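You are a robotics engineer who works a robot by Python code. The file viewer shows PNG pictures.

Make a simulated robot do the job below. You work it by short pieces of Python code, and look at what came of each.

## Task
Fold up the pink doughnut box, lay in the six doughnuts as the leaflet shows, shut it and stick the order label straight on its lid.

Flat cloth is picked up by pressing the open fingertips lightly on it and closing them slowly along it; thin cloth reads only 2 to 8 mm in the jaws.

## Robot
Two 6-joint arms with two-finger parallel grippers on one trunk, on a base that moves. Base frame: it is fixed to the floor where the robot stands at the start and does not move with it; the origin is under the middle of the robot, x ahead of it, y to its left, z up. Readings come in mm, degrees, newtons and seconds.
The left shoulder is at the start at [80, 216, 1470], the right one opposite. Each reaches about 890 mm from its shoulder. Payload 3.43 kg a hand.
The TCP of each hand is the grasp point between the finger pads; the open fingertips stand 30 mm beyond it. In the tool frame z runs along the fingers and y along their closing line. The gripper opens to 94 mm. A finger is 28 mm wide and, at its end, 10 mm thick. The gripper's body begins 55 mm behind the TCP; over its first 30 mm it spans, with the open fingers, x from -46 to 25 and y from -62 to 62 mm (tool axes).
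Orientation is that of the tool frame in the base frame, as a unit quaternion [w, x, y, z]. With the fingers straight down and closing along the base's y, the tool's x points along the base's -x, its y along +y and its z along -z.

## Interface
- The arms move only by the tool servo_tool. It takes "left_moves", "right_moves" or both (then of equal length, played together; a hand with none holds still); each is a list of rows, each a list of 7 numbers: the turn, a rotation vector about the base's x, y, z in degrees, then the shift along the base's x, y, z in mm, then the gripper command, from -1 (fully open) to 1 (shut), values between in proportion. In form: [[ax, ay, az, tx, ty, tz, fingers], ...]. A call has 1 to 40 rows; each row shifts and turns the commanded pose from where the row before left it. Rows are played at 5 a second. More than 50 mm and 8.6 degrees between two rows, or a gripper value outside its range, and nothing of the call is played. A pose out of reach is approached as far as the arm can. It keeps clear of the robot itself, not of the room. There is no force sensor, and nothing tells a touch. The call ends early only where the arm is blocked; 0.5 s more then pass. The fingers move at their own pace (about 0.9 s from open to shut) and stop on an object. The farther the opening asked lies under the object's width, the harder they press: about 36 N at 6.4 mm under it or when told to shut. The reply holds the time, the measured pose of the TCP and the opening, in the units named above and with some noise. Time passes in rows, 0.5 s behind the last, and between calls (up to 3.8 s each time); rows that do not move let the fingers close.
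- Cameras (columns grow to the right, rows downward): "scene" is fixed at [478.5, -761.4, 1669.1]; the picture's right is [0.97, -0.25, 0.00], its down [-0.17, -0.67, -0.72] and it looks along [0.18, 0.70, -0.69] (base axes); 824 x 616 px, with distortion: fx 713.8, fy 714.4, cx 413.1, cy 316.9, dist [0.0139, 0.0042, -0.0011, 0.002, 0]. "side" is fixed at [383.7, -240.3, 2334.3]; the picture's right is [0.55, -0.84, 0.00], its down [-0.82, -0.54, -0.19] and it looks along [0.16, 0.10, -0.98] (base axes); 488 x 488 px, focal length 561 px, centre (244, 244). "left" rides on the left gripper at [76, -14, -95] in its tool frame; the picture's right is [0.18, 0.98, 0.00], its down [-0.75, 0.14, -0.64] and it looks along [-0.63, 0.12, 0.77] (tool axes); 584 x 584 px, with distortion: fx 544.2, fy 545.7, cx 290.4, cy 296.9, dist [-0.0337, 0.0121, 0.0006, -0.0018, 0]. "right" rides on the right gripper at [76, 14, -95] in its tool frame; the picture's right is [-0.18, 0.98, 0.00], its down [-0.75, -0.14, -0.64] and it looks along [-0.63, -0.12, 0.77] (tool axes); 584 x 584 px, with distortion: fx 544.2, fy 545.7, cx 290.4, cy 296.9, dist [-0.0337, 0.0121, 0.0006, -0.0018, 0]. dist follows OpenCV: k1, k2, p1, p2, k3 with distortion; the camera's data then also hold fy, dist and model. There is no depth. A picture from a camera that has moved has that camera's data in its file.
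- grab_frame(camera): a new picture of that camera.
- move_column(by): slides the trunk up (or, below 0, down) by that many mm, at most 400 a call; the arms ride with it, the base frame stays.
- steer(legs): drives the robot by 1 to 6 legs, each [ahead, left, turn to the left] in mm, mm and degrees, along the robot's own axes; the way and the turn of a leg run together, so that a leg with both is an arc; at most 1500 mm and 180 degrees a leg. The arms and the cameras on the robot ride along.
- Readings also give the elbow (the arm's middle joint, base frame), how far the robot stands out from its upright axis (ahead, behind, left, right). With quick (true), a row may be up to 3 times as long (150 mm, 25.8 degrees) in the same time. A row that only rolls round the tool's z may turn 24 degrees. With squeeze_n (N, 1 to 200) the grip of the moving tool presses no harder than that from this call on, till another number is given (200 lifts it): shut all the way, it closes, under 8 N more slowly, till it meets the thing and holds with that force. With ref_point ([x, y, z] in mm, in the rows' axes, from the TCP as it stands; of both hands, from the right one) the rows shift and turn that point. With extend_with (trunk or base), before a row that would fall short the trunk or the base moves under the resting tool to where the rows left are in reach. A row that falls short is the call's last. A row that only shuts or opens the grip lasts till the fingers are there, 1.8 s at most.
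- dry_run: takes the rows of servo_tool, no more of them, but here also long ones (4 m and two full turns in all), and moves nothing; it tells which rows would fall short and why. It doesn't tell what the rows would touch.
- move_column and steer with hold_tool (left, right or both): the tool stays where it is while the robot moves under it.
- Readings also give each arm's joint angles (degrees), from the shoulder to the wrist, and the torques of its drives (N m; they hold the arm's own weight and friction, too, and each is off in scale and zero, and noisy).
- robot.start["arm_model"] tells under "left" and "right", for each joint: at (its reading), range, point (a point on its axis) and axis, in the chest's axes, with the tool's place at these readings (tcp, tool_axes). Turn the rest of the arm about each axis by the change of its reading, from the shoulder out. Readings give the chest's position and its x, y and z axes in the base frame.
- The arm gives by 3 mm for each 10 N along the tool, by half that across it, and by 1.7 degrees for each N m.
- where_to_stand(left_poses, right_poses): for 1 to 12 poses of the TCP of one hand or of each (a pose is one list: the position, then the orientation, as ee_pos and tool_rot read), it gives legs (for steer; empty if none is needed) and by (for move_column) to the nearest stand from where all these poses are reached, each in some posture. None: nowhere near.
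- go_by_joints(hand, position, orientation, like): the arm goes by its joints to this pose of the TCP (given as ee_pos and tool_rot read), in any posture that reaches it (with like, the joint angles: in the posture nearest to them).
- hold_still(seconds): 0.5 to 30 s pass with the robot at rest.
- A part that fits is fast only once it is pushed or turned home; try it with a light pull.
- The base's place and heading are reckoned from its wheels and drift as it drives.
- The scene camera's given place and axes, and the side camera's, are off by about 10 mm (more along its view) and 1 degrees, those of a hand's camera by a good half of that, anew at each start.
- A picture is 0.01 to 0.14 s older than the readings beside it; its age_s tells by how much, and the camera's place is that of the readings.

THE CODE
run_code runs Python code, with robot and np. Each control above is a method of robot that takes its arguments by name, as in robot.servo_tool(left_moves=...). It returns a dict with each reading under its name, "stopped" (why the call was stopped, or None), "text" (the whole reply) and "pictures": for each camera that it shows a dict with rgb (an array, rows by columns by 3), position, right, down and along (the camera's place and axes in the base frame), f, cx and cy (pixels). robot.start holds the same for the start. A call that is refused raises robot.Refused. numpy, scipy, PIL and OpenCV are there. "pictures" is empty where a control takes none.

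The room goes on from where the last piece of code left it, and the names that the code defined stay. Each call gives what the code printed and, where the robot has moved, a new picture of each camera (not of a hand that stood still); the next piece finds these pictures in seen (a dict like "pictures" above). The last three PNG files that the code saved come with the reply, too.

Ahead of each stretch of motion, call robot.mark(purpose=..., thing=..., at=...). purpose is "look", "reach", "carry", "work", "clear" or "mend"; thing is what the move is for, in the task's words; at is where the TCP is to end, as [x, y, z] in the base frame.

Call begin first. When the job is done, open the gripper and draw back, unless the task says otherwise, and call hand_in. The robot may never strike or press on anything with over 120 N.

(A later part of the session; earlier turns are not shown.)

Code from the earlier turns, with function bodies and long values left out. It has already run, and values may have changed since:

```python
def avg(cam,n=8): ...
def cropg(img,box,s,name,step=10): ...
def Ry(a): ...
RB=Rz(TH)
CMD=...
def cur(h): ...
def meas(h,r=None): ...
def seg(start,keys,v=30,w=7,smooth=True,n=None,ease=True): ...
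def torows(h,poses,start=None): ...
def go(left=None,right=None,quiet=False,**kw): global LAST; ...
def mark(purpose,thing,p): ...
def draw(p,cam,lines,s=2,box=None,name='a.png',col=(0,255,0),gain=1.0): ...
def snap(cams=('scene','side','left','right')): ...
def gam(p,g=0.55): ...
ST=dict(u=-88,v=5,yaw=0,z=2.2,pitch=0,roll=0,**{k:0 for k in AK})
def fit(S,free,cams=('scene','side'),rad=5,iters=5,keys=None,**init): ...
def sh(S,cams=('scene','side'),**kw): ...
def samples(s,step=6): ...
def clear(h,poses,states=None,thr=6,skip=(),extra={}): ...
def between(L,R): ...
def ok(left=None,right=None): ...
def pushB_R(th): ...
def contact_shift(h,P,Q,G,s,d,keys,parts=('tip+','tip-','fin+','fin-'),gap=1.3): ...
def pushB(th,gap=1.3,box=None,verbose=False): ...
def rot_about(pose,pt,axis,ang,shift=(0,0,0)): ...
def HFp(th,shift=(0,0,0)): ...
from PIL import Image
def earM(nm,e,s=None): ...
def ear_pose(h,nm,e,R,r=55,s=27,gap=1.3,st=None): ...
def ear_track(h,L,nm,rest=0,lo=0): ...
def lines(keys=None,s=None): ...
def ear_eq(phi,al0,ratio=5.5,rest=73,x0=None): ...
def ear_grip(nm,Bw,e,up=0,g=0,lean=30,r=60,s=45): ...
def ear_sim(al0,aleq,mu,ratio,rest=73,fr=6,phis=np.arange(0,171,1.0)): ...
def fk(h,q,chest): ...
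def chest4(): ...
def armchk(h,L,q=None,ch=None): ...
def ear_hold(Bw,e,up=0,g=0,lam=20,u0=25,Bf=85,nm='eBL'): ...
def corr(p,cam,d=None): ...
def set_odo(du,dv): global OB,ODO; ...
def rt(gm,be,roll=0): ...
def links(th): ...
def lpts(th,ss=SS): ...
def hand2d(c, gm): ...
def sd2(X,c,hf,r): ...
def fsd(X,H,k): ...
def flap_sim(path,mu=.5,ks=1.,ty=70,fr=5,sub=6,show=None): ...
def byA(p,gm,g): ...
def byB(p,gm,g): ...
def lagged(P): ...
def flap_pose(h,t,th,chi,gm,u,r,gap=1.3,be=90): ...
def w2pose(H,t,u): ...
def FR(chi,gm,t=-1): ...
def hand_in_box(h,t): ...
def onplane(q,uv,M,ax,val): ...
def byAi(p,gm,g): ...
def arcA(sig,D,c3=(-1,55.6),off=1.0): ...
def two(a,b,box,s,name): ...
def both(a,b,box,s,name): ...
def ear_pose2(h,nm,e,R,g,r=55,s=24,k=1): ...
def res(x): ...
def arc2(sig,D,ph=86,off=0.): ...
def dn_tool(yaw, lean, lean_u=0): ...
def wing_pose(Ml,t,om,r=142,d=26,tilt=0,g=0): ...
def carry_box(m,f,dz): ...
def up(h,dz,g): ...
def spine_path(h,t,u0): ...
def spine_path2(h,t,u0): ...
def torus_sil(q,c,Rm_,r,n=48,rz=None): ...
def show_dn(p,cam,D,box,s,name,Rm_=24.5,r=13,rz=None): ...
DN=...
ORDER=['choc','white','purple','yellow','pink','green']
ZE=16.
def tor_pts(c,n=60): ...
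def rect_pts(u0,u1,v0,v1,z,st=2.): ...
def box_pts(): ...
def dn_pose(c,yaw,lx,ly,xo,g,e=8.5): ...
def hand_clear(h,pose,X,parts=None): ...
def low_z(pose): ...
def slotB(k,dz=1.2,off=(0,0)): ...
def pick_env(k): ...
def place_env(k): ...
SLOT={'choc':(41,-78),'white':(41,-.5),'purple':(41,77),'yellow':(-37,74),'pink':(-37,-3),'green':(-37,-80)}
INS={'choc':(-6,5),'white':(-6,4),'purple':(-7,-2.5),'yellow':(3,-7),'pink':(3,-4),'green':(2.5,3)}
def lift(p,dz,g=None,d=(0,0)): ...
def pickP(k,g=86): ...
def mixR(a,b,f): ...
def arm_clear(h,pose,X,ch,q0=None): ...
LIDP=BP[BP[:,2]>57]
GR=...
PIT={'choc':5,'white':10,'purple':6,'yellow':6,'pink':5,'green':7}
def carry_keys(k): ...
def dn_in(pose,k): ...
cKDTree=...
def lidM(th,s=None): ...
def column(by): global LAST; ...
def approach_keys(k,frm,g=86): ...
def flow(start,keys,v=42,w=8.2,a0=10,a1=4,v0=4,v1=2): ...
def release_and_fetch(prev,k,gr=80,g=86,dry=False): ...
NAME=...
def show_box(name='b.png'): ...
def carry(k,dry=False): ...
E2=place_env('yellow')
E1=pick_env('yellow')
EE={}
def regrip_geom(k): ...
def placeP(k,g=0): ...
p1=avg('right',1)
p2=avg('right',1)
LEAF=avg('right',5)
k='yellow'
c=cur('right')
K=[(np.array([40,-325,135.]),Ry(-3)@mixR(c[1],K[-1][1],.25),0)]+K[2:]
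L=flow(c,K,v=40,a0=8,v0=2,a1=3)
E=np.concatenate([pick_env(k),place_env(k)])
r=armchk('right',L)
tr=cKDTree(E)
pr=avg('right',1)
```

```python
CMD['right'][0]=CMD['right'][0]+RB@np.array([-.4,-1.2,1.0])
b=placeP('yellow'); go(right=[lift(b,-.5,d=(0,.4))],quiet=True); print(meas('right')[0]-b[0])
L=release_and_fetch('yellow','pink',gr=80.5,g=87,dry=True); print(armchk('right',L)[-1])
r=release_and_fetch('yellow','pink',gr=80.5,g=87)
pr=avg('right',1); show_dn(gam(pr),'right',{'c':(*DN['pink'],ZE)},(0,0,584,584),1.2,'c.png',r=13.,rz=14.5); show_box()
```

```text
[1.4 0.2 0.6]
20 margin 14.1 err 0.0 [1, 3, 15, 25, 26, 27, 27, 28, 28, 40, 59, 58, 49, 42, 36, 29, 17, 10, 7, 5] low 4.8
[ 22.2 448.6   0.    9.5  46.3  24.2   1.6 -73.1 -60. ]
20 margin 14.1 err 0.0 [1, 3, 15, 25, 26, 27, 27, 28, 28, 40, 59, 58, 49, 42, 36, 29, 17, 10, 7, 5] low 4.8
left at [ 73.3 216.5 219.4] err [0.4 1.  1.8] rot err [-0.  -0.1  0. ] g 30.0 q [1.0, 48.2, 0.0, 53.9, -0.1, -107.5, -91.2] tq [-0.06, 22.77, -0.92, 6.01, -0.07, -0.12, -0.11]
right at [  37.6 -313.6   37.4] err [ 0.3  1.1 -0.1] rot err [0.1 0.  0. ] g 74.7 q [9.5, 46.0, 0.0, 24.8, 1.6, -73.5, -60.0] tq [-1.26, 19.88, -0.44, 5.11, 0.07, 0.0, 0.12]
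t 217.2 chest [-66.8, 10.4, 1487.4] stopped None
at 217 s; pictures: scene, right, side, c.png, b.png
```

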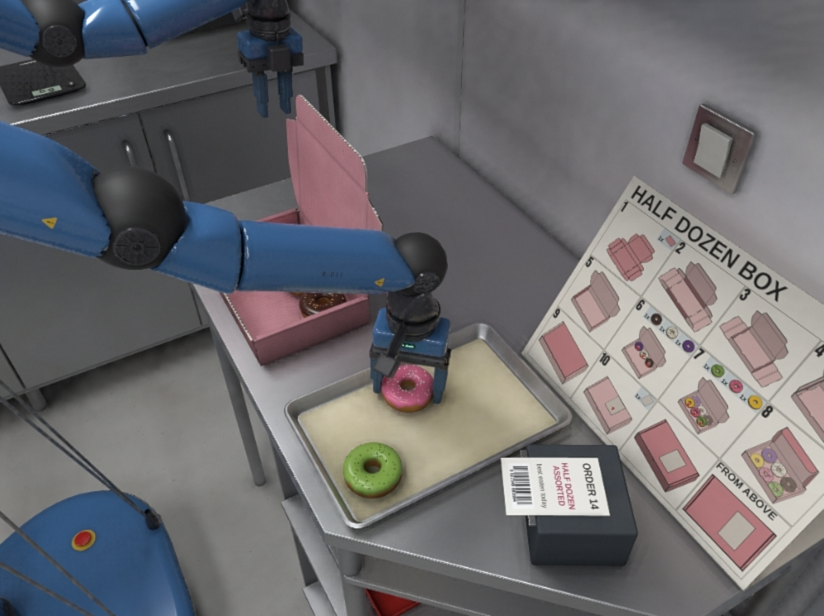

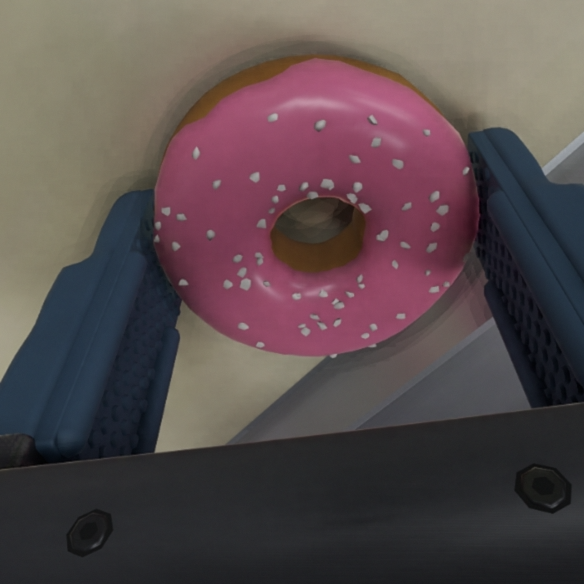

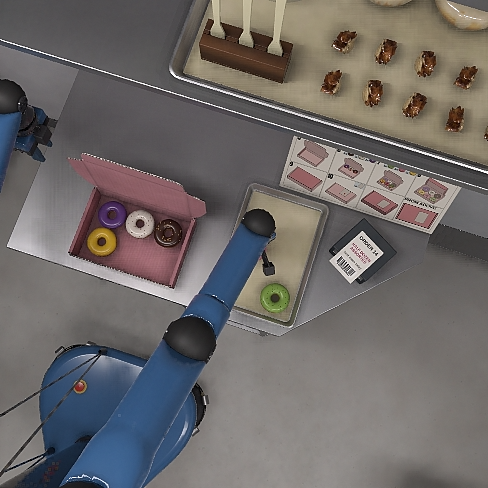

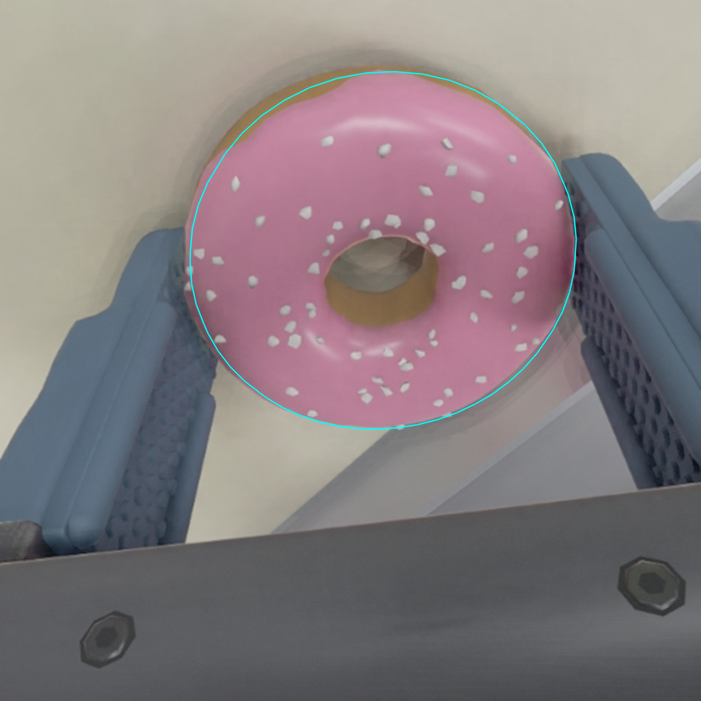

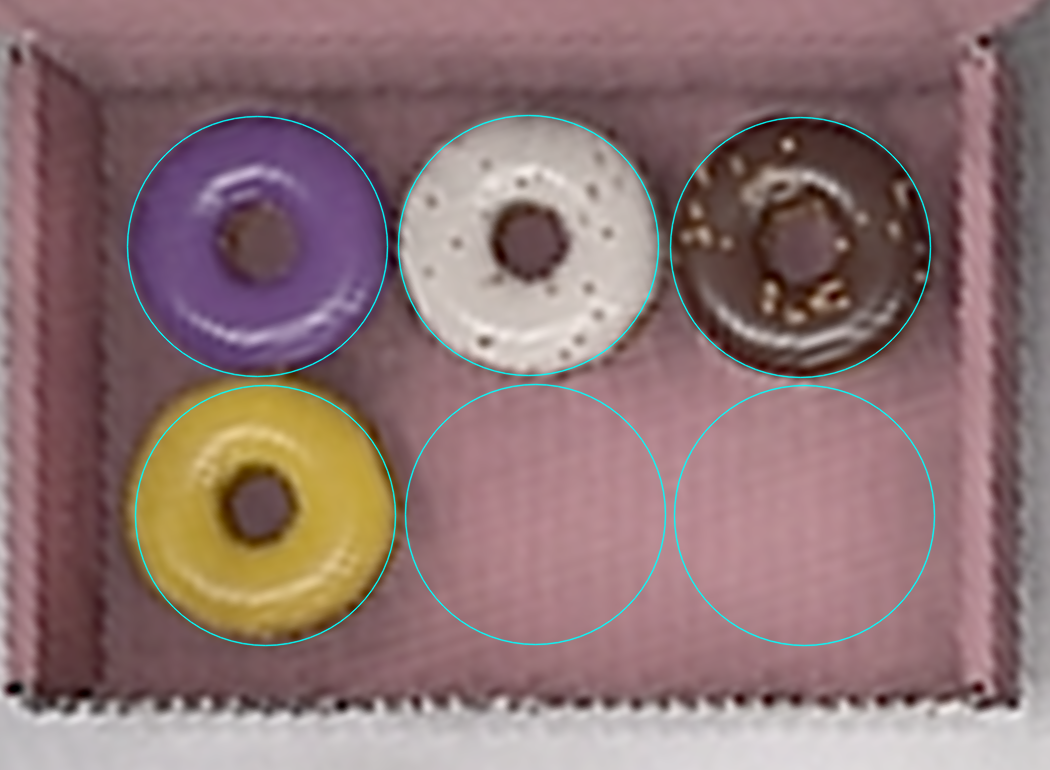

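```python
SLOT.update(yellow=(-35.7,75.5),pink=(-37.7,-2),green=(-37.7,-79))
regrip_geom('pink'); INS['pink']=(1.5,-5); print(hand_clear('right',placeP('pink',80),place_env('pink')))
r=carry('pink')
pr=avg('right',1); draw(gam(pr),'right',lines(['base','B','F','lid','iR','iL']),s=1.4,name='c.png')
```

```text
xo 1.0 y -0.5 e 8.6
3.20667076996327
21 margin 11.1 err 0.0 [10, 15, 24, 34, 44, 52, 59, 46, 26, 25, 24, 24, 24, 23, 19, 14, 12, 7, 5, 4, 4] [14, 19, 26, 32, 41, 48, 53, 51, 26, 21, 21, 25, 25, 25, 23, 19, 12, 6, 3, 3, 2]
left at [ 73.4 216.3 219.4] err [0.5 0.9 1.8] rot err [-0.  -0.1  0. ] g 30.0 q [1.0, 48.2, 0.0, 53.9, -0.1, -107.5, -91.2] tq [-0.04, 22.97, -0.93, 5.97, -0.08, -0.07, -0.12]
right at [-70.5 -20.1  39. ] err [0.7 0.4 0.4] rot err [-0.1  0.1 -0. ] g 74.7 q [-23.6, 24.3, 0.0, 63.8, 2.7, -89.2, -21.5] tq [-0.52, 15.62, -0.17, 5.39, 0.1, 0.08, 0.06]
t 221.7 chest [-66.7, 10.3, 1487.4] stopped None
at 222 s; pictures: scene, right, side, c.png
```

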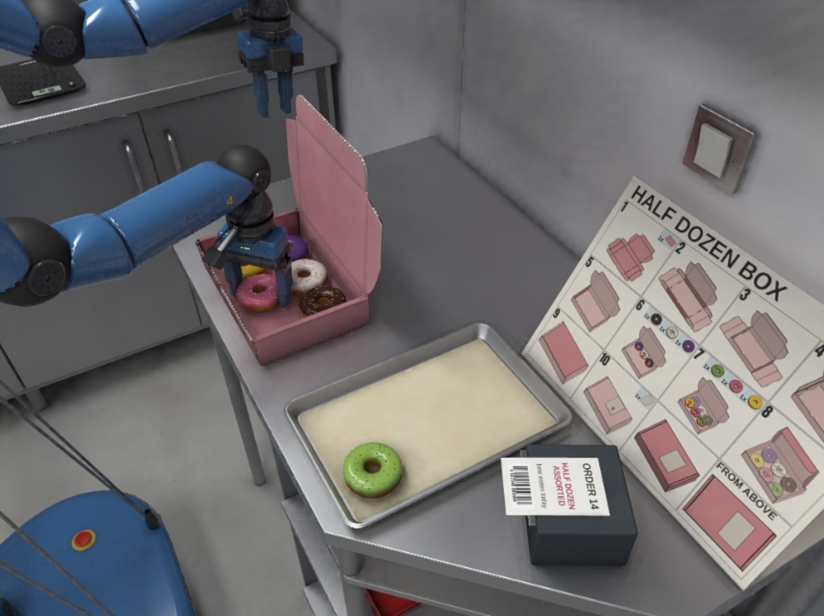

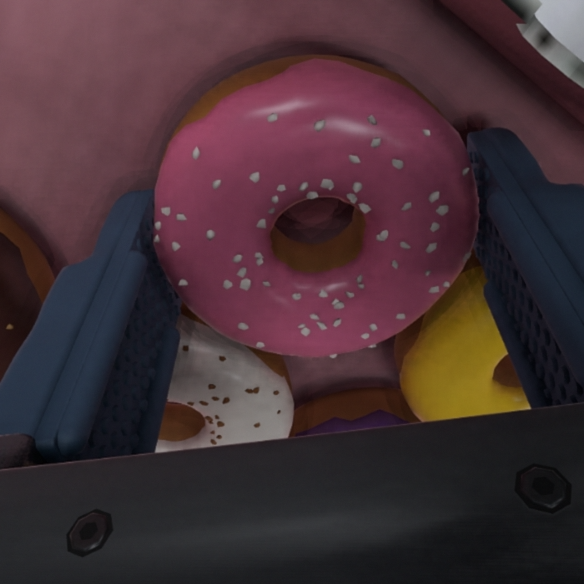

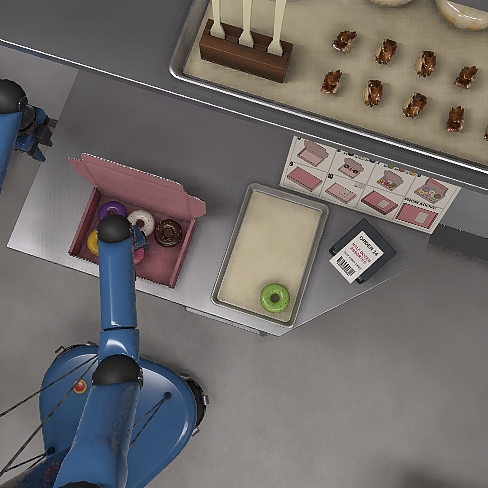

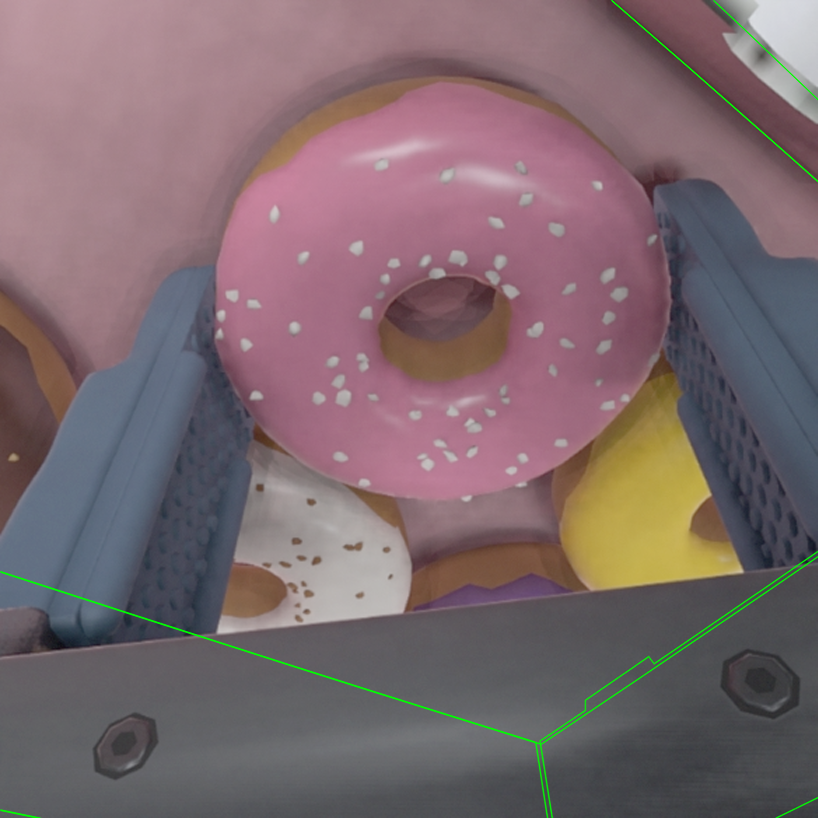

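```python
SLOT.update(pink=(-37.2,-1.7),green=(-37.3,-78.3))
E2=place_env('green'); E1=pick_env('green'); out=[]
for ly in(-10,-5,0,5,10):
  for xo in(-3,0,3):
    for lx in(-3,0,2,4):
      for y in(-55,-50,-45,-40,-35,40,45,50,55):
        P=dn_pose(slotB('green'),y,lx,ly,xo,80.5)
        if low_z(P)-1.2>3.4: out.append((round(float(hand_clear('right',P,E2,('tip+','tip-','fin+','fin-'))),1),ly,xo,lx,y,round(float(low_z(P))-1.2,1)))
out.sort(reverse=True); print(out[:16])
```

```text
[(2.2, -10, 0, 2, 45, 3.7), (2.1, -10, 0, 0, 45, 5.4), (1.6, 10, 0, 2, -45, 3.7), (1.4, -5, 0, 2, 45, 4.7), (1.2, 5, 0, 2, -45, 4.7), (1.1, -10, -3, 0, 50, 5.9), (1.0, -5, 0, 0, 45, 6.4), (1.0, -5, -3, -3, 50, 4.1), (0.9, 5, 0, 0, -45, 6.4), (0.8, 0, 0, 4, 45, 4.1), (0.7, 0, 0, 4, -45, 4.1), (0.7, -5, -3, 2, -50, 4.9), (0.6, -10, -3, 2, -50, 4.2), (0.5, -10, -3, 2, 45, 4.2), (0.4, 10, 0, 0, -45, 5.4), (0.4, -10, -3, 2, 50, 4.2)]
at 222 s; pictures: none, as the robot has not moved
```

```python
GR['green']=(42,45,0,-10,0); PIT['green']=11; INS['green']=(2,2)
a,K=carry_keys('green'); print(armchk('right',[a]+K)[:,0].round())
r=release_and_fetch('pink','green',gr=80.5,g=86)
pr=avg('right',1); show_dn(gam(pr),'right',{'c':(*DN['green'],ZE)},(0,0,584,584),1.2,'c.png',r=13.,rz=14.5); show_box()
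```

```text
[24. 21. 16. 12. 10. 12. 16. 19. 19.]
19 margin 12.4 err 0.0 [2, 8, 14, 23, 25, 26, 27, 31, 60, 56, 51, 45, 40, 36, 29, 17, 11, 8, 6] low 5.4
left at [ 73.3 216.3 219.4] err [0.4 0.9 1.8] rot err [-0.  -0.1  0. ] g 30.0 q [1.0, 48.2, 0.0, 53.9, -0.1, -107.5, -91.2] tq [-0.06, 22.93, -0.97, 6.02, -0.12, -0.1, -0.13]
right at [ -66.7 -408.4   37.8] err [-0.4 -0.2  0.6] rot err [-0.2  0.2  0. ] g 74.1 q [18.0, 26.0, 0.0, 60.2, -8.9, -91.4, -59.9] tq [-1.61, 16.33, -0.25, 5.3, -0.02, 0.0, 0.14]
t 227.9 chest [-66.7, 10.3, 1487.4] stopped None
at 228 s; pictures: scene, right, side, c.png, b.png
```

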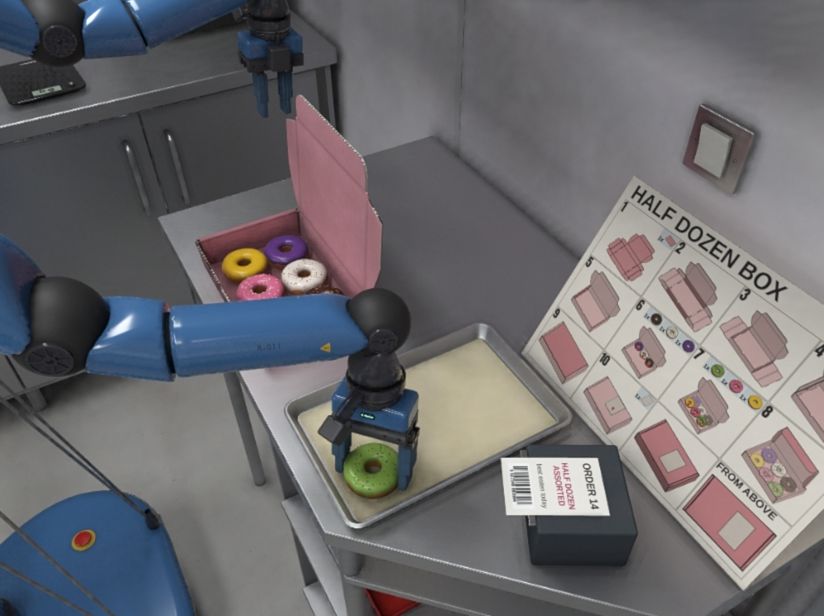

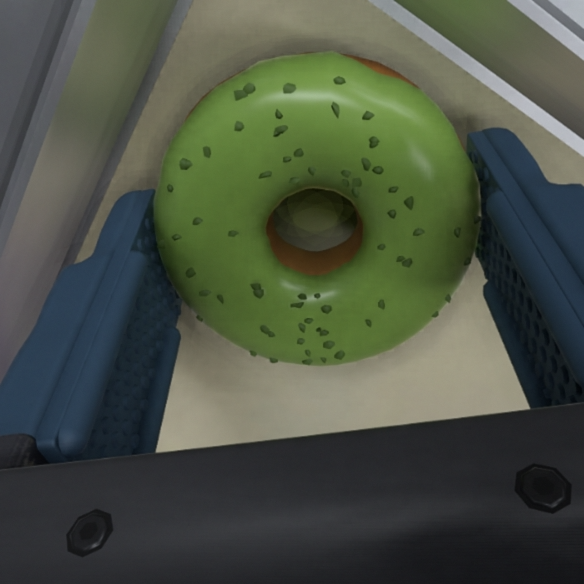

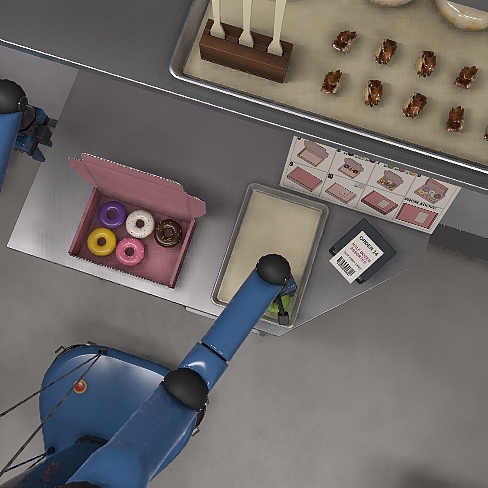

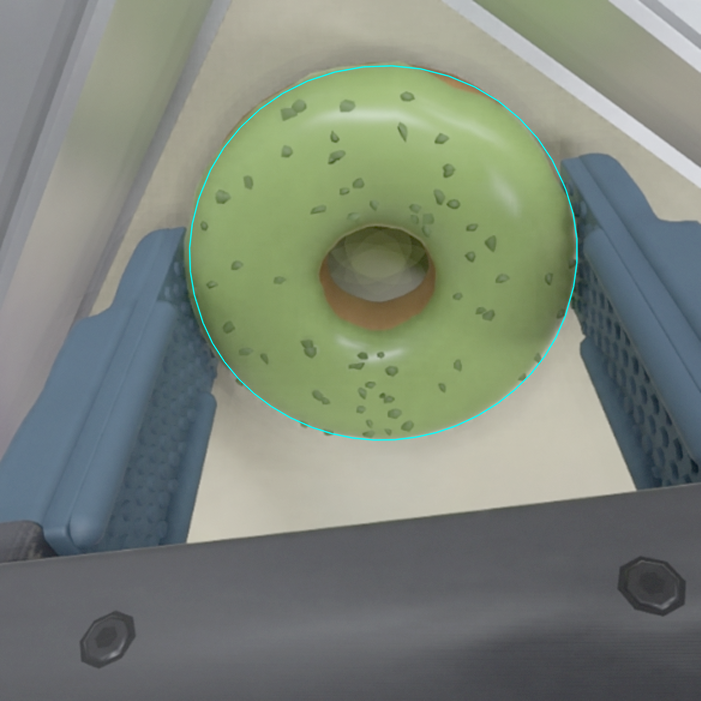

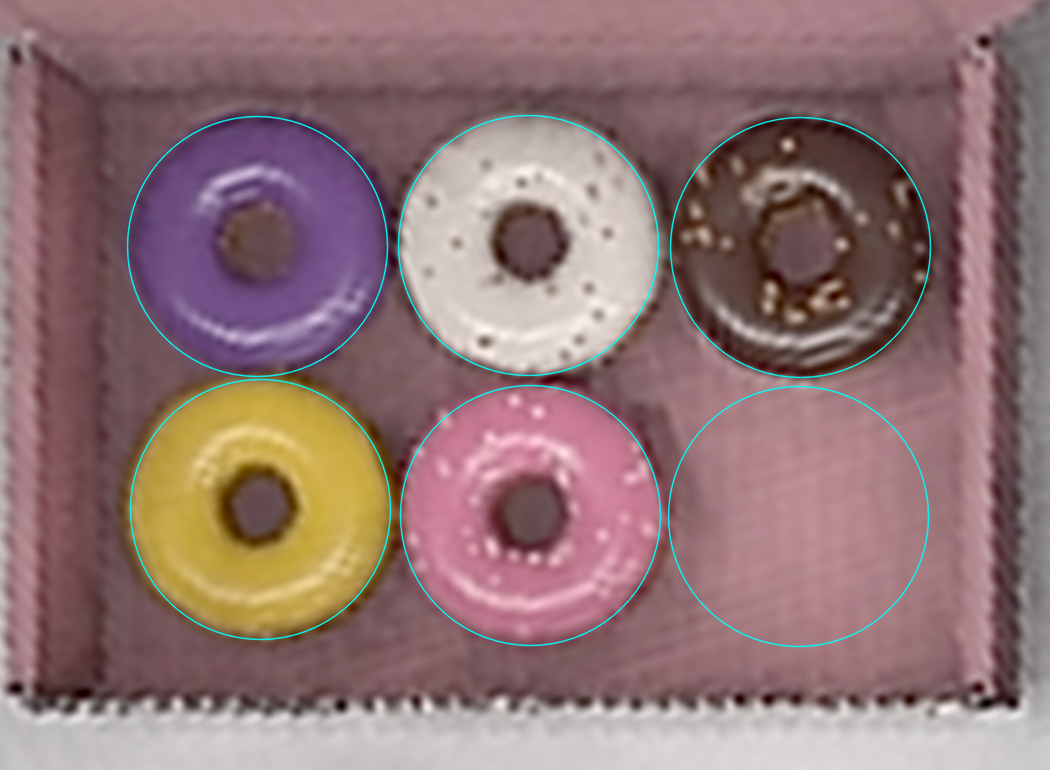

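```python
SLOT['green']=(-37.8,-78.8); regrip_geom('green'); print(hand_clear('right',placeP('green',79.5),place_env('green')))
r=carry('green')
pr=avg('right',1); draw(gam(pr),'right',lines(['base','B','F','lid','iR','iL']),s=1.4,name='c.png')
```

```text
xo -0.7 y -0.1 e 8.0
1.4222376145645765
20 margin 9.8 err 0.0 [11, 16, 24, 34, 42, 47, 50, 58, 45, 22, 21, 22, 22, 18, 7, 7, 5, 4, 3, 3] [16, 21, 28, 36, 43, 48, 52, 52, 53, 28, 19, 17, 16, 16, 14, 13, 6, 3, 2, 2]
left at [ 73.5 216.2 219.3] err [0.6 0.8 1.7] rot err [-0.  -0.1  0. ] g 30.0 q [1.0, 48.2, 0.0, 53.9, -0.1, -107.5, -91.2] tq [-0.04, 23.05, -0.93, 6.05, -0.1, -0.07, -0.12]
right at [-70.1 -94.9  38.5] err [ 0.7  0.2 -0.5] rot err [0.  0.2 0. ] g 74.0 q [-18.3, 24.8, 0.0, 62.6, -4.6, -96.4, -26.9] tq [-1.08, 15.88, -0.21, 5.81, -0.02, -0.23, 0.12]
t 232.2 chest [-66.5, 10.2, 1487.4] stopped None
at 232 s; pictures: scene, right, side, c.png
```

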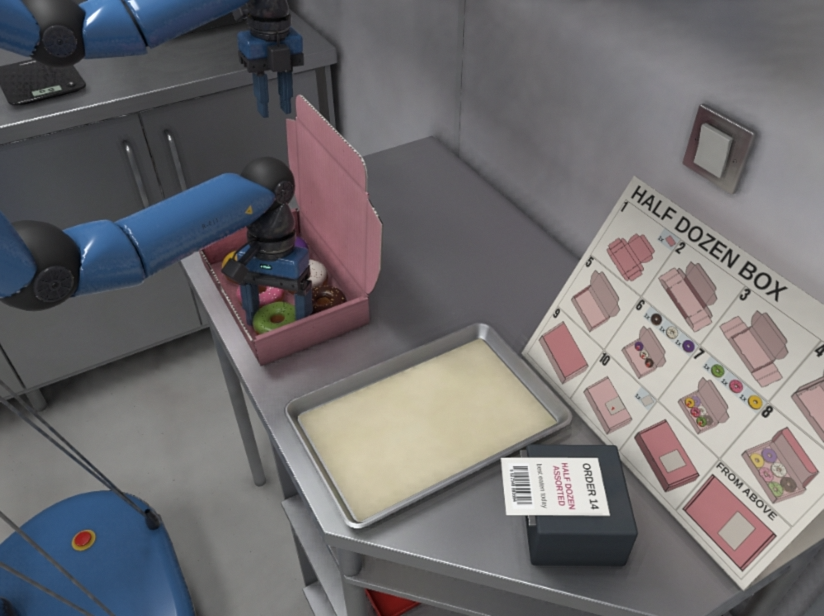

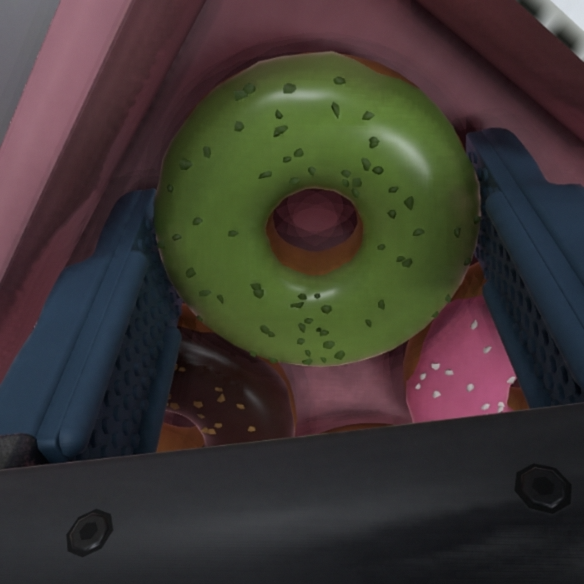

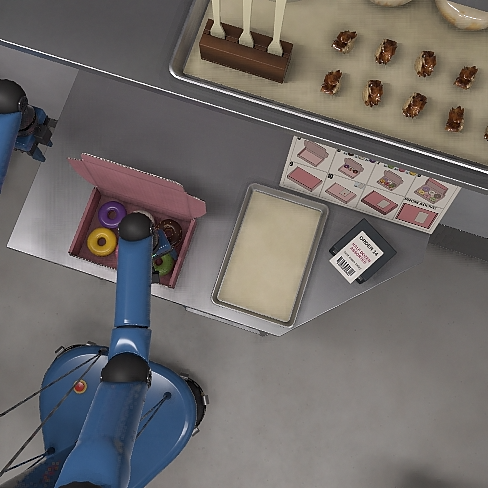

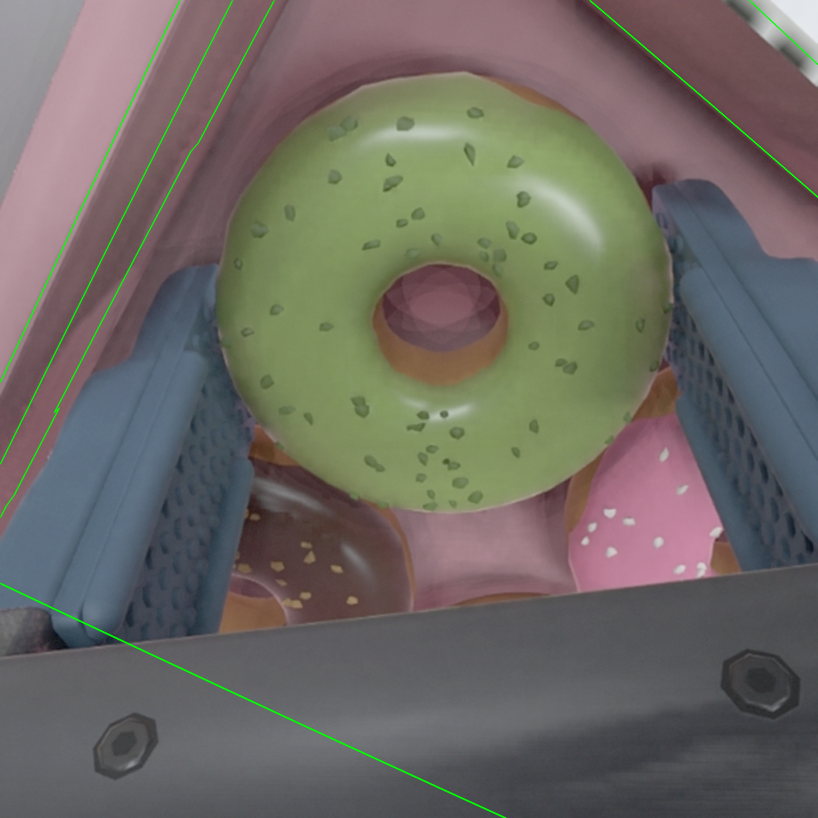

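```python
S={'scene':avg('scene',3),'side':avg('side',3)}
fit(S,'lid tuck wL wR v yaw',keys=['lid','tuck','wR','wL'])
sh(S,boxes={'scene':((250,70,420,340),4),'side':((50,130,220,240),6)})
TH0=180-(ST['B']+ST['lid']); print(TH0)
def wp(t,th,om,g=0,tilt=17,r=140,d=27,back=0,out=0):
    p,R,_=wing_pose(lidM(th),t,om,r,d,tilt); return (p-back*R[:,2]+out*R[:,0],R,g)
seq=[(TH0,0),(TH0-1,30),(TH0-3,60),(87,85),(80,97),(65,97),(50,97),(35,97),(22,97)]
for h,t in(('left',1),('right',-1)):
    L=[wp(t,th,om) for th,om in seq]; r=armchk(h,L,q=[0,48,0,54,0,-107,-90*t]); print(h); print(np.c_[np.array(seq),r].round()); 
print(np.round([wp(1,th,om)[0] for th,om in seq]))
```

```text
fit [-2.9, 2.7, -1.2, 0.7, -20.0, 0.1] sd [0.1, 0.5, 0.6, 0.5, 0.4, 0.1] n 160 med 0.14
{'lid': -2.9, 'tuck': 2.7, 'wL': -1.2, 'wR': 0.7, 'v': -20.0, 'yaw': 0.1}
94.8905404989731
left
[[  95.    0.    9.  427.    0.   -0.   47.   55.   18. -106.  -85.]
 [  94.   30.    9.  386.    0.   -2.   37.   75.   15. -106.  -53.]
 [  92.   60.   12.  348.    0.   -6.   29.   88.    7. -103.  -21.]
 [  87.   85.   15.  312.    0.  -11.   23.   96.   -2. -100.    5.]
 [  80.   97.   21.  281.    0.  -15.   17.  103.   -9.  -94.   19.]
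 [  65.   97.   35.  237.    0.  -18.    2.  112.  -15.  -75.   24.]
 [  50.   97.   35.  232.    0.  -22.  -10.  112.  -27.  -51.   37.]
 [  35.   97.   46.  245.    0.  -26.  -16.  101.  -62.  -31.   74.]
 [  22.   97.   46.  243.    0.  -29.  -14.   84. -113.  -33.  126.]]
right
[[  95.    0. -102.  432.    0.    1.   47.   55.   18. -106.  274.]
 [  94.   30. -133.  391.    0.    0.   37.   75.   15. -106.  305.]
 [  92.   60. -165.  352.    0.   -4.   29.   88.    8. -104.  337.]
 [  87.   85. -191.  315.    0.   -9.   23.   97.   -2. -100.  363.]
 [  80.   97. -205.  284.    0.  -12.   16.  104.   -8.  -94.  377.]
 [  65.   97. -210.  238.    0.  -15.    1.  113.  -13.  -75.  382.]
 [  50.   97. -221.  231.    0.  -19.  -11.  113.  -24.  -49.  393.]
 [  35.   97. -258.  243.    0.  -22.  -17.  102.  -59.  -27.  430.]
 [  22.   97. -318.  242.    0.  -24.  -15.   85. -117.  -30.  490.]]
[[  70.  141.  222.]
 [  49.  137.  224.]
 [  30.  123.  224.]
 [  11.  109.  221.]
 [  -9.  101.  214.]
 [ -48.  101.  192.]
 [ -80.  101.  161.]
 [-103.  101.  122.]
 [-114.  101.   85.]]
at 232 s; pictures: a.png, b.png
```

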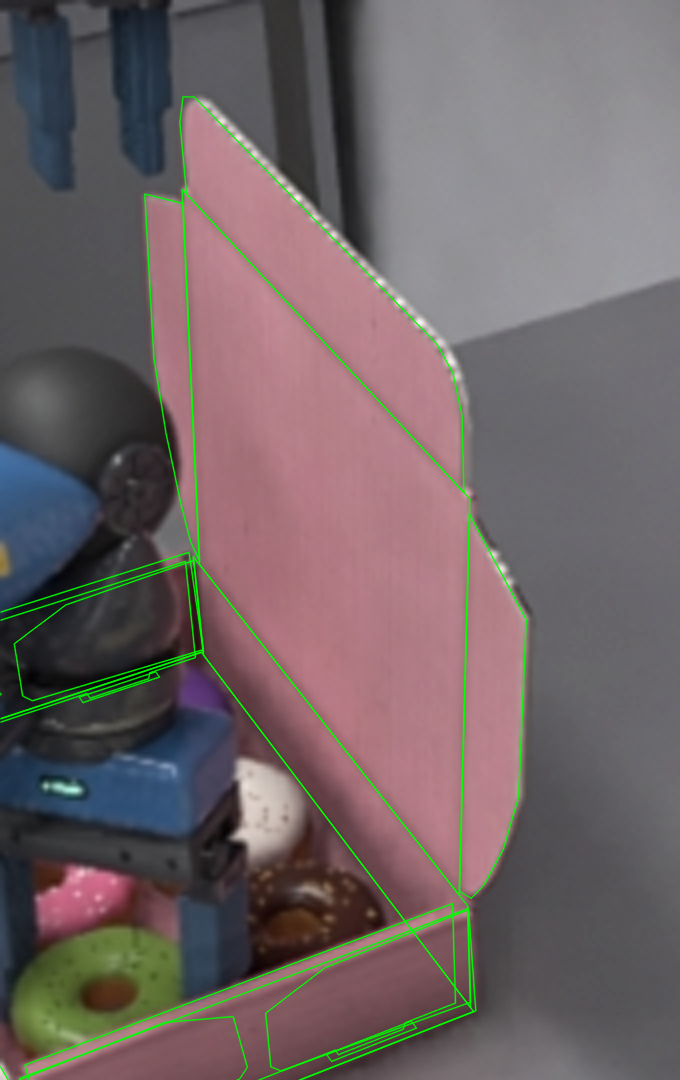

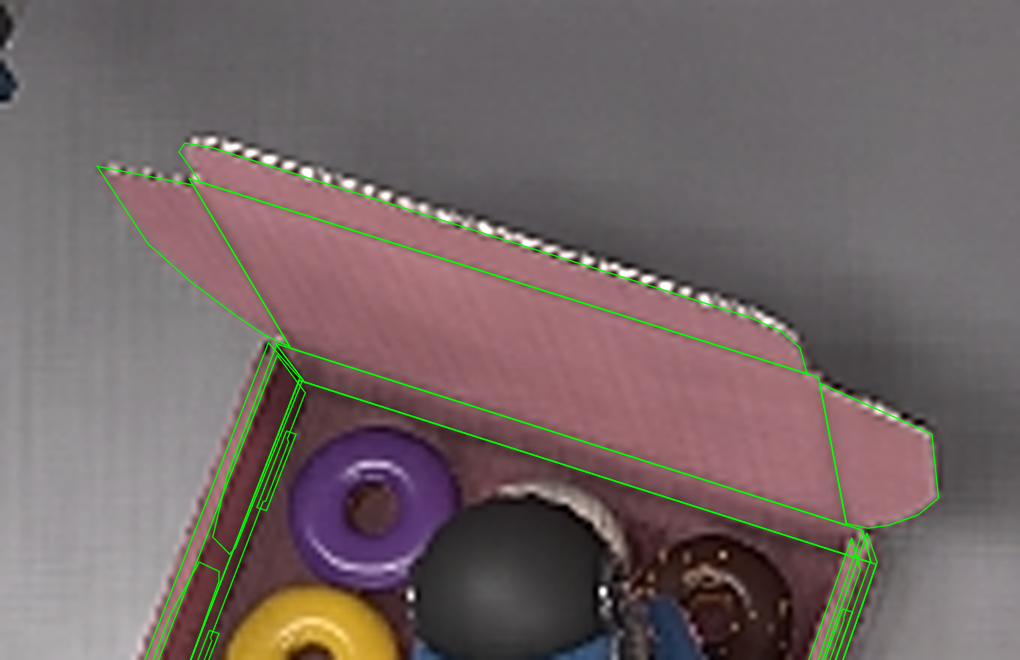

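```python
ST.update(v=-19.2,yaw=0.); BP=box_pts(); LIDP=BP[BP[:,2]>57]
def wp(t,th,om,g=0,tilt=10,r=141,d=27,back=0,out=0):
    p,R,_=wing_pose(lidM(th),t,om,r,d,tilt); return (p-back*R[:,2]+out*R[:,0],R,g)
CMD['left'][0]=CMD['left'][0]+RB@np.array([.4,.8,1.6])
c=cur('right'); c=(c[0],c[1],80); fin=wp(-1,TH0,0,30)
K=[lift(c,22),lift(c,46,d=(1,1)),(np.array([c[0][0]+4,c[0][1]-10,112.]),Ry(-5)@c[1],80),(np.array([-12,-205,165.]),Ry(-9)@mixR(c[1],fin[1],.6),30),wp(-1,TH0,0,30,out=62,back=-6),wp(-1,TH0,0,30,out=30),fin]
Rr=flow(c,K,a1=3); Rr=[(p,R,80 if p[2]<105 else 30) for p,R,g in Rr]
L=seg(cur('left'),[wp(1,TH0,0,30,out=35),wp(1,TH0,0,30)],n=8); L=[cur('left')]*(len(Rr)-8)+L
print(len(Rr),armchk('right',Rr)[:,0].round(),armchk('left',L)[-8:,0].round())
sm=np.concatenate([v for k,v in samples(ST).items() if k in('lid','tuck','wL','wR')]); DNP=np.concatenate([tor_pts(slotB(j)) for j in ORDER]); WALLS=BP[BP[:,2]<=57]
print([round(hand_clear('right',p,np.r_[sm,DNP,WALLS])) for p in Rr],[round(hand_clear('left',p,sm)) for p in L[-8:]],[round(arm_clear('right',p,sm[::4],chest4())) for p in Rr[::2]])
seq=[(TH0,0),(TH0-1,30),(TH0-3,60),(87,85),(81,97),(65,97),(50,97),(35,97),(22,97)]
for h,t in(('left',1),('right',-1)):
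    P=[wp(t,th,om,2) for th,om in seq]; r=armchk(h,P,q=[0,48,0,54,0,-107,-90]); print(h); print(np.c_[np.array(seq),r].round())
    sts=[dict(lid=180-th-ST['B'],wL=om,wR=om) for th,om in seq]; clear(h,P,sts,12,[],{})
```

```text
18 [17. 14. 10.  8.  8.  9.  9.  9.  8.  9. 10.  9.  8.  8.  8.  8.  8.  8.] [8. 8. 8. 8. 8. 8. 8. 8.]
[2, 5, 12, 37, 50, 52, 39, 35, 27, 26, 32, 34, 21, 15, 14, 14, 13, 13] [49, 39, 27, 17, 14, 13, 13, 13] [69, 75, 97, 108, 118, 136, 140, 129, 124]
left
[[  95.    0.    8.  423.    0.   -3.   48.   55.   11. -107.  -84.]
 [  94.   30.    7.  392.    0.   -4.   40.   71.    9. -108.  -53.]
 [  92.   60.    7.  362.    0.   -7.   34.   81.    4. -108.  -21.]
 [  87.   85.   10.  331.    0.  -11.   28.   90.   -2. -105.    5.]
 [  81.   97.   13.  303.    0.  -13.   22.   98.   -6. -102.   18.]
 [  65.   97.   31.  247.    0.  -16.    6.  111.  -11.  -84.   22.]
 [  50.   97.   33.  230.    0.  -20.   -7.  114.  -19.  -60.   30.]
 [  35.   97.   41.  242.    0.  -24.  -15.  106.  -43.  -36.   55.]
 [  22.   97.   50.  246.    0.  -27.  -16.   91.  -92.  -28.  106.]]
left near: {('tip+', 'wL'): (1.0, 7), ('fin+', 'wL'): (2.2, 8), ('tip-', 'wL'): (1.0, 8), ('fin-', 'wL'): (2.2, 8), ('body', 'tuck'): (10.3, 4)}
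right
[[  95.    0.    8.  426.    0.   -1.   47.   56.   11. -107.  -85.]
 [  94.   30.    6.  396.    0.   -2.   40.   71.    9. -109.  -54.]
 [  92.   60.    7.  366.    0.   -5.   33.   82.    5. -108.  -23.]
 [  87.   85.    9.  333.    0.   -9.   27.   91.   -1. -106.    3.]
 [  81.   97.   13.  306.    0.  -11.   22.   98.   -5. -102.   17.]
 [  65.   97.   31.  248.    0.  -14.    5.  112.   -9.  -84.   20.]
 [  50.   97.   33.  230.    0.  -17.   -8.  114.  -17.  -59.   27.]
 [  35.   97.   41.  240.    0.  -21.  -16.  106.  -39.  -33.   51.]
 [  22.   97.   49.  244.    0.  -24.  -17.   92.  -94.  -24.  107.]]
right near: {('tip+', 'wR'): (1.0, 8), ('fin+', 'wR'): (2.2, 8), ('tip-', 'wR'): (1.0, 8), ('fin-', 'wR'): (2.2, 8), ('body', 'tuck'): (10.3, 4)}
at 232 s; pictures: none, as the robot has not moved
```

```python
mark('clear',NAME['green'],Rr[3][0]); go(right=[c],quiet=True)
mark('reach','wings of the lid',fin[0]); go(left=L,right=Rr,squeeze_n=200)
S=snap()
a=draw(gam(S['left']),'left',lines(['lid','tuck','wL','sL','iL']),s=1.2,name=None); b=draw(gam(S['right']),'right',lines(['lid','tuck','wR','sR','iR']),s=1.2,name=None)
Image.fromarray(np.hstack([a,b])).save('a.png'); show_box()
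```

```text
left at [ 70.5 137.8 223.2] err [ 0.2 -0.7 -1.1] rot err [ 0.3 -0.  -0.2] g 30.0 q [-3.1, 47.2, 0.0, 56.3, 10.4, -107.6, -83.8] tq [0.13, 23.12, -0.91, 5.9, 0.15, -0.01, -0.17]
right at [  69.1 -177.6  224.6] err [-1.3 -0.7  0.3] rot err [-0.4 -0.1 -0. ] g 30.4 q [-1.4, 47.1, 0.0, 56.6, 10.4, -107.9, -85.4] tq [-1.56, 20.26, -0.29, 6.03, 0.32, -0.14, 0.2]
t 237.2 chest [-66.3, 10.3, 1487.3] stopped None
at 237 s; pictures: scene, right, left, side, a.png, b.png
```

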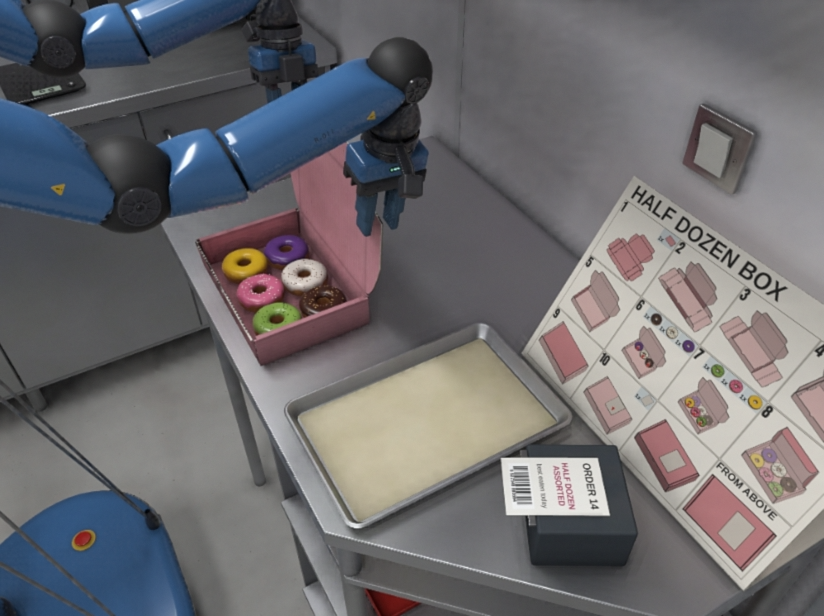

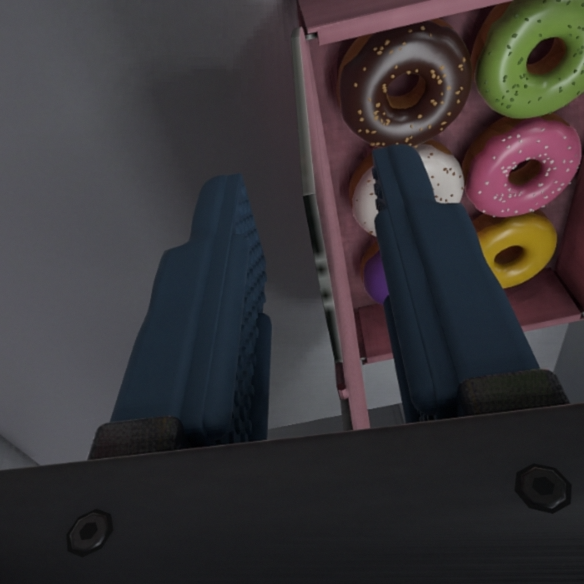

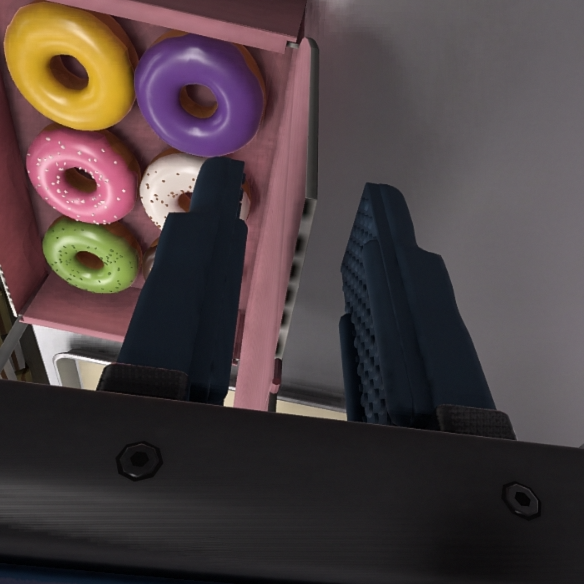

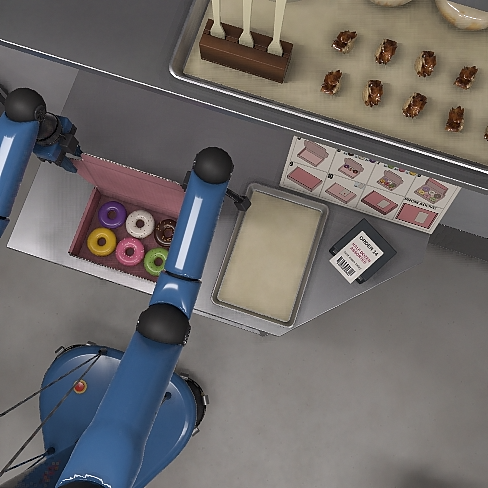

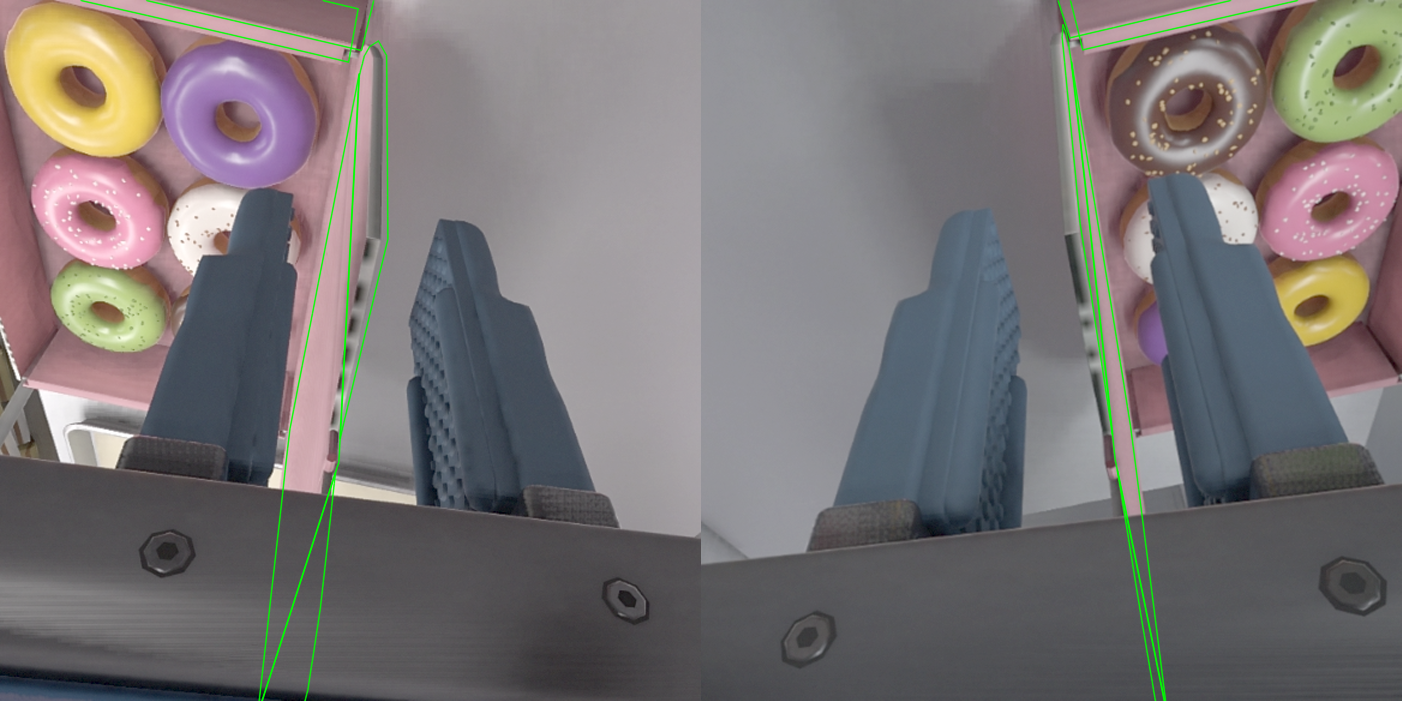

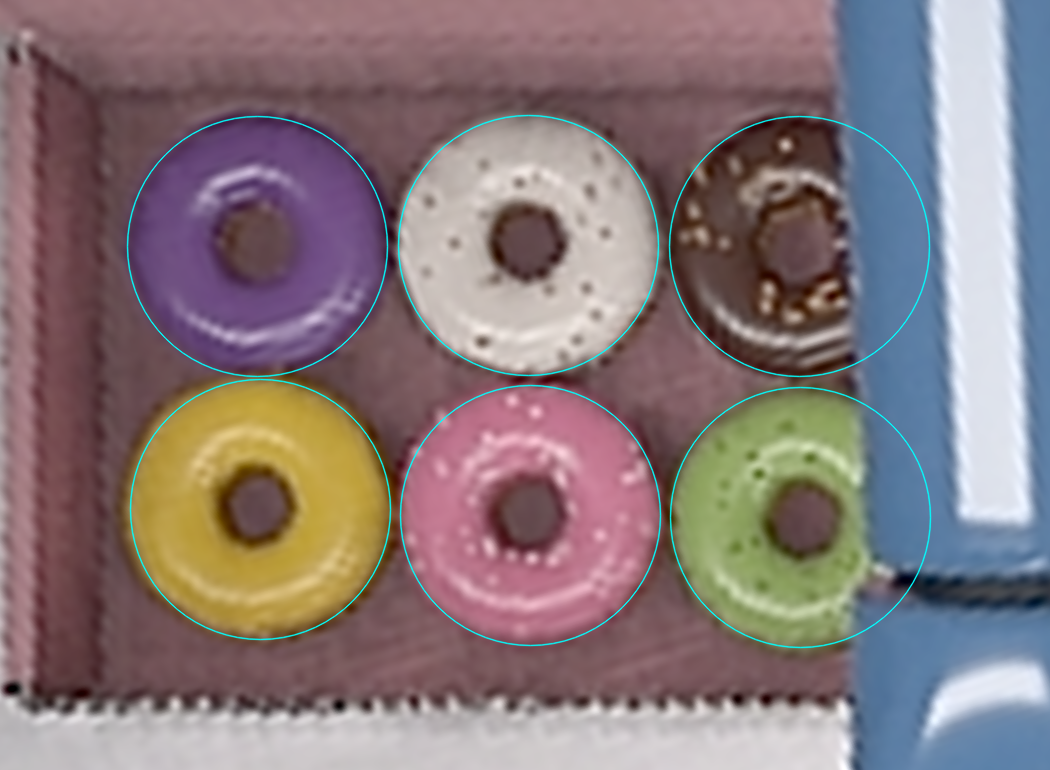

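```python
N=15; wt=np.ones(N); wt[0]=.45; wt[1]=.85; wt[-1]=.45; wt[-2]=.85; f=np.cumsum(wt)/wt.sum()
oms=97*f; ths=np.interp(oms,[0,30,60,85,97],[TH0,TH0-1,TH0-3,87.5,84])
L=[wp(1,TH0,0)]+[wp(1,th,om) for th,om in zip(ths,oms)]; Rr=[wp(-1,TH0,0)]+[wp(-1,th,om) for th,om in zip(ths,oms)]
rw=np.array(torows('left',L)); print(np.linalg.norm(rw[:,:3],axis=1).max(),armchk('left',L)[:,0].min(),armchk('right',Rr)[:,0].min())
mark('work','wings of the lid',Rr[-1][0])
go(left=L[:1],right=Rr[:1])
g1,g2=meas('left')[2],meas('right')[2]
assert .3<g1<8 and .3<g2<8
go(left=L[1:],right=Rr[1:])
S=snap(); ST.update(lid=180-84-ST['B'],wL=97,wR=97)
a=draw(gam(S['left']),'left',lines(['lid','tuck','wL','sL','iL','B']),s=1.2,name=None); b=draw(gam(S['right']),'right',lines(['lid','tuck','wR','sR','iR','B']),s=1.2,name=None)
Image.fromarray(np.hstack([a,b])).save('c.png'); sh(S,boxes={'scene':((180,20,440,380),3.2),'side':((30,120,230,300),5)})
```

```text
7.302707672849462 6.535362862134932 6.170865691896481
left at [ 70.6 138.  222.7] err [ 0.2 -0.5 -1.6] rot err [ 0.4 -0.1 -0. ] g 1.9 q [-3.1, 47.0, 0.0, 56.5, 10.4, -107.5, -83.7] tq [-0.68, 22.75, -0.93, 6.45, 0.41, -0.21, -0.13]
right at [  71.1 -176.5  223.8] err [ 0.8  0.4 -0.5] rot err [-0.4 -0.1 -0. ] g 2.0 q [-1.4, 46.9, 0.0, 56.8, 10.4, -107.9, -85.4] tq [-0.97, 20.52, -0.44, 5.64, 0.32, -0.12, 0.12]
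t 238.6 chest [-65.9, 11.9, 1485.4] stopped None
left at [  5.3 102.6 219. ] err [-0.9  0.2 -1.6] rot err [ 0.   0.5 -0.1] g 1.9 q [-12.8, 25.3, 0.0, 94.0, -4.7, -104.3, 18.0] tq [0.48, 17.27, -1.04, 6.14, -0.42, 0.5, -0.03]
right at [   6.1 -140.2  219.4] err [-0.1  0.6 -1.2] rot err [0.1 0.3 0.2] g 2.0 q [-10.8, 24.9, 0.0, 94.8, -4.1, -104.4, 16.3] tq [-0.54, 15.69, -0.26, 6.32, -0.3, 0.54, 0.22]
t 242.3 chest [-66.0, 11.7, 1485.4] stopped None
at 242 s; pictures: scene, right, left, side, c.png, a.png, b.png
```

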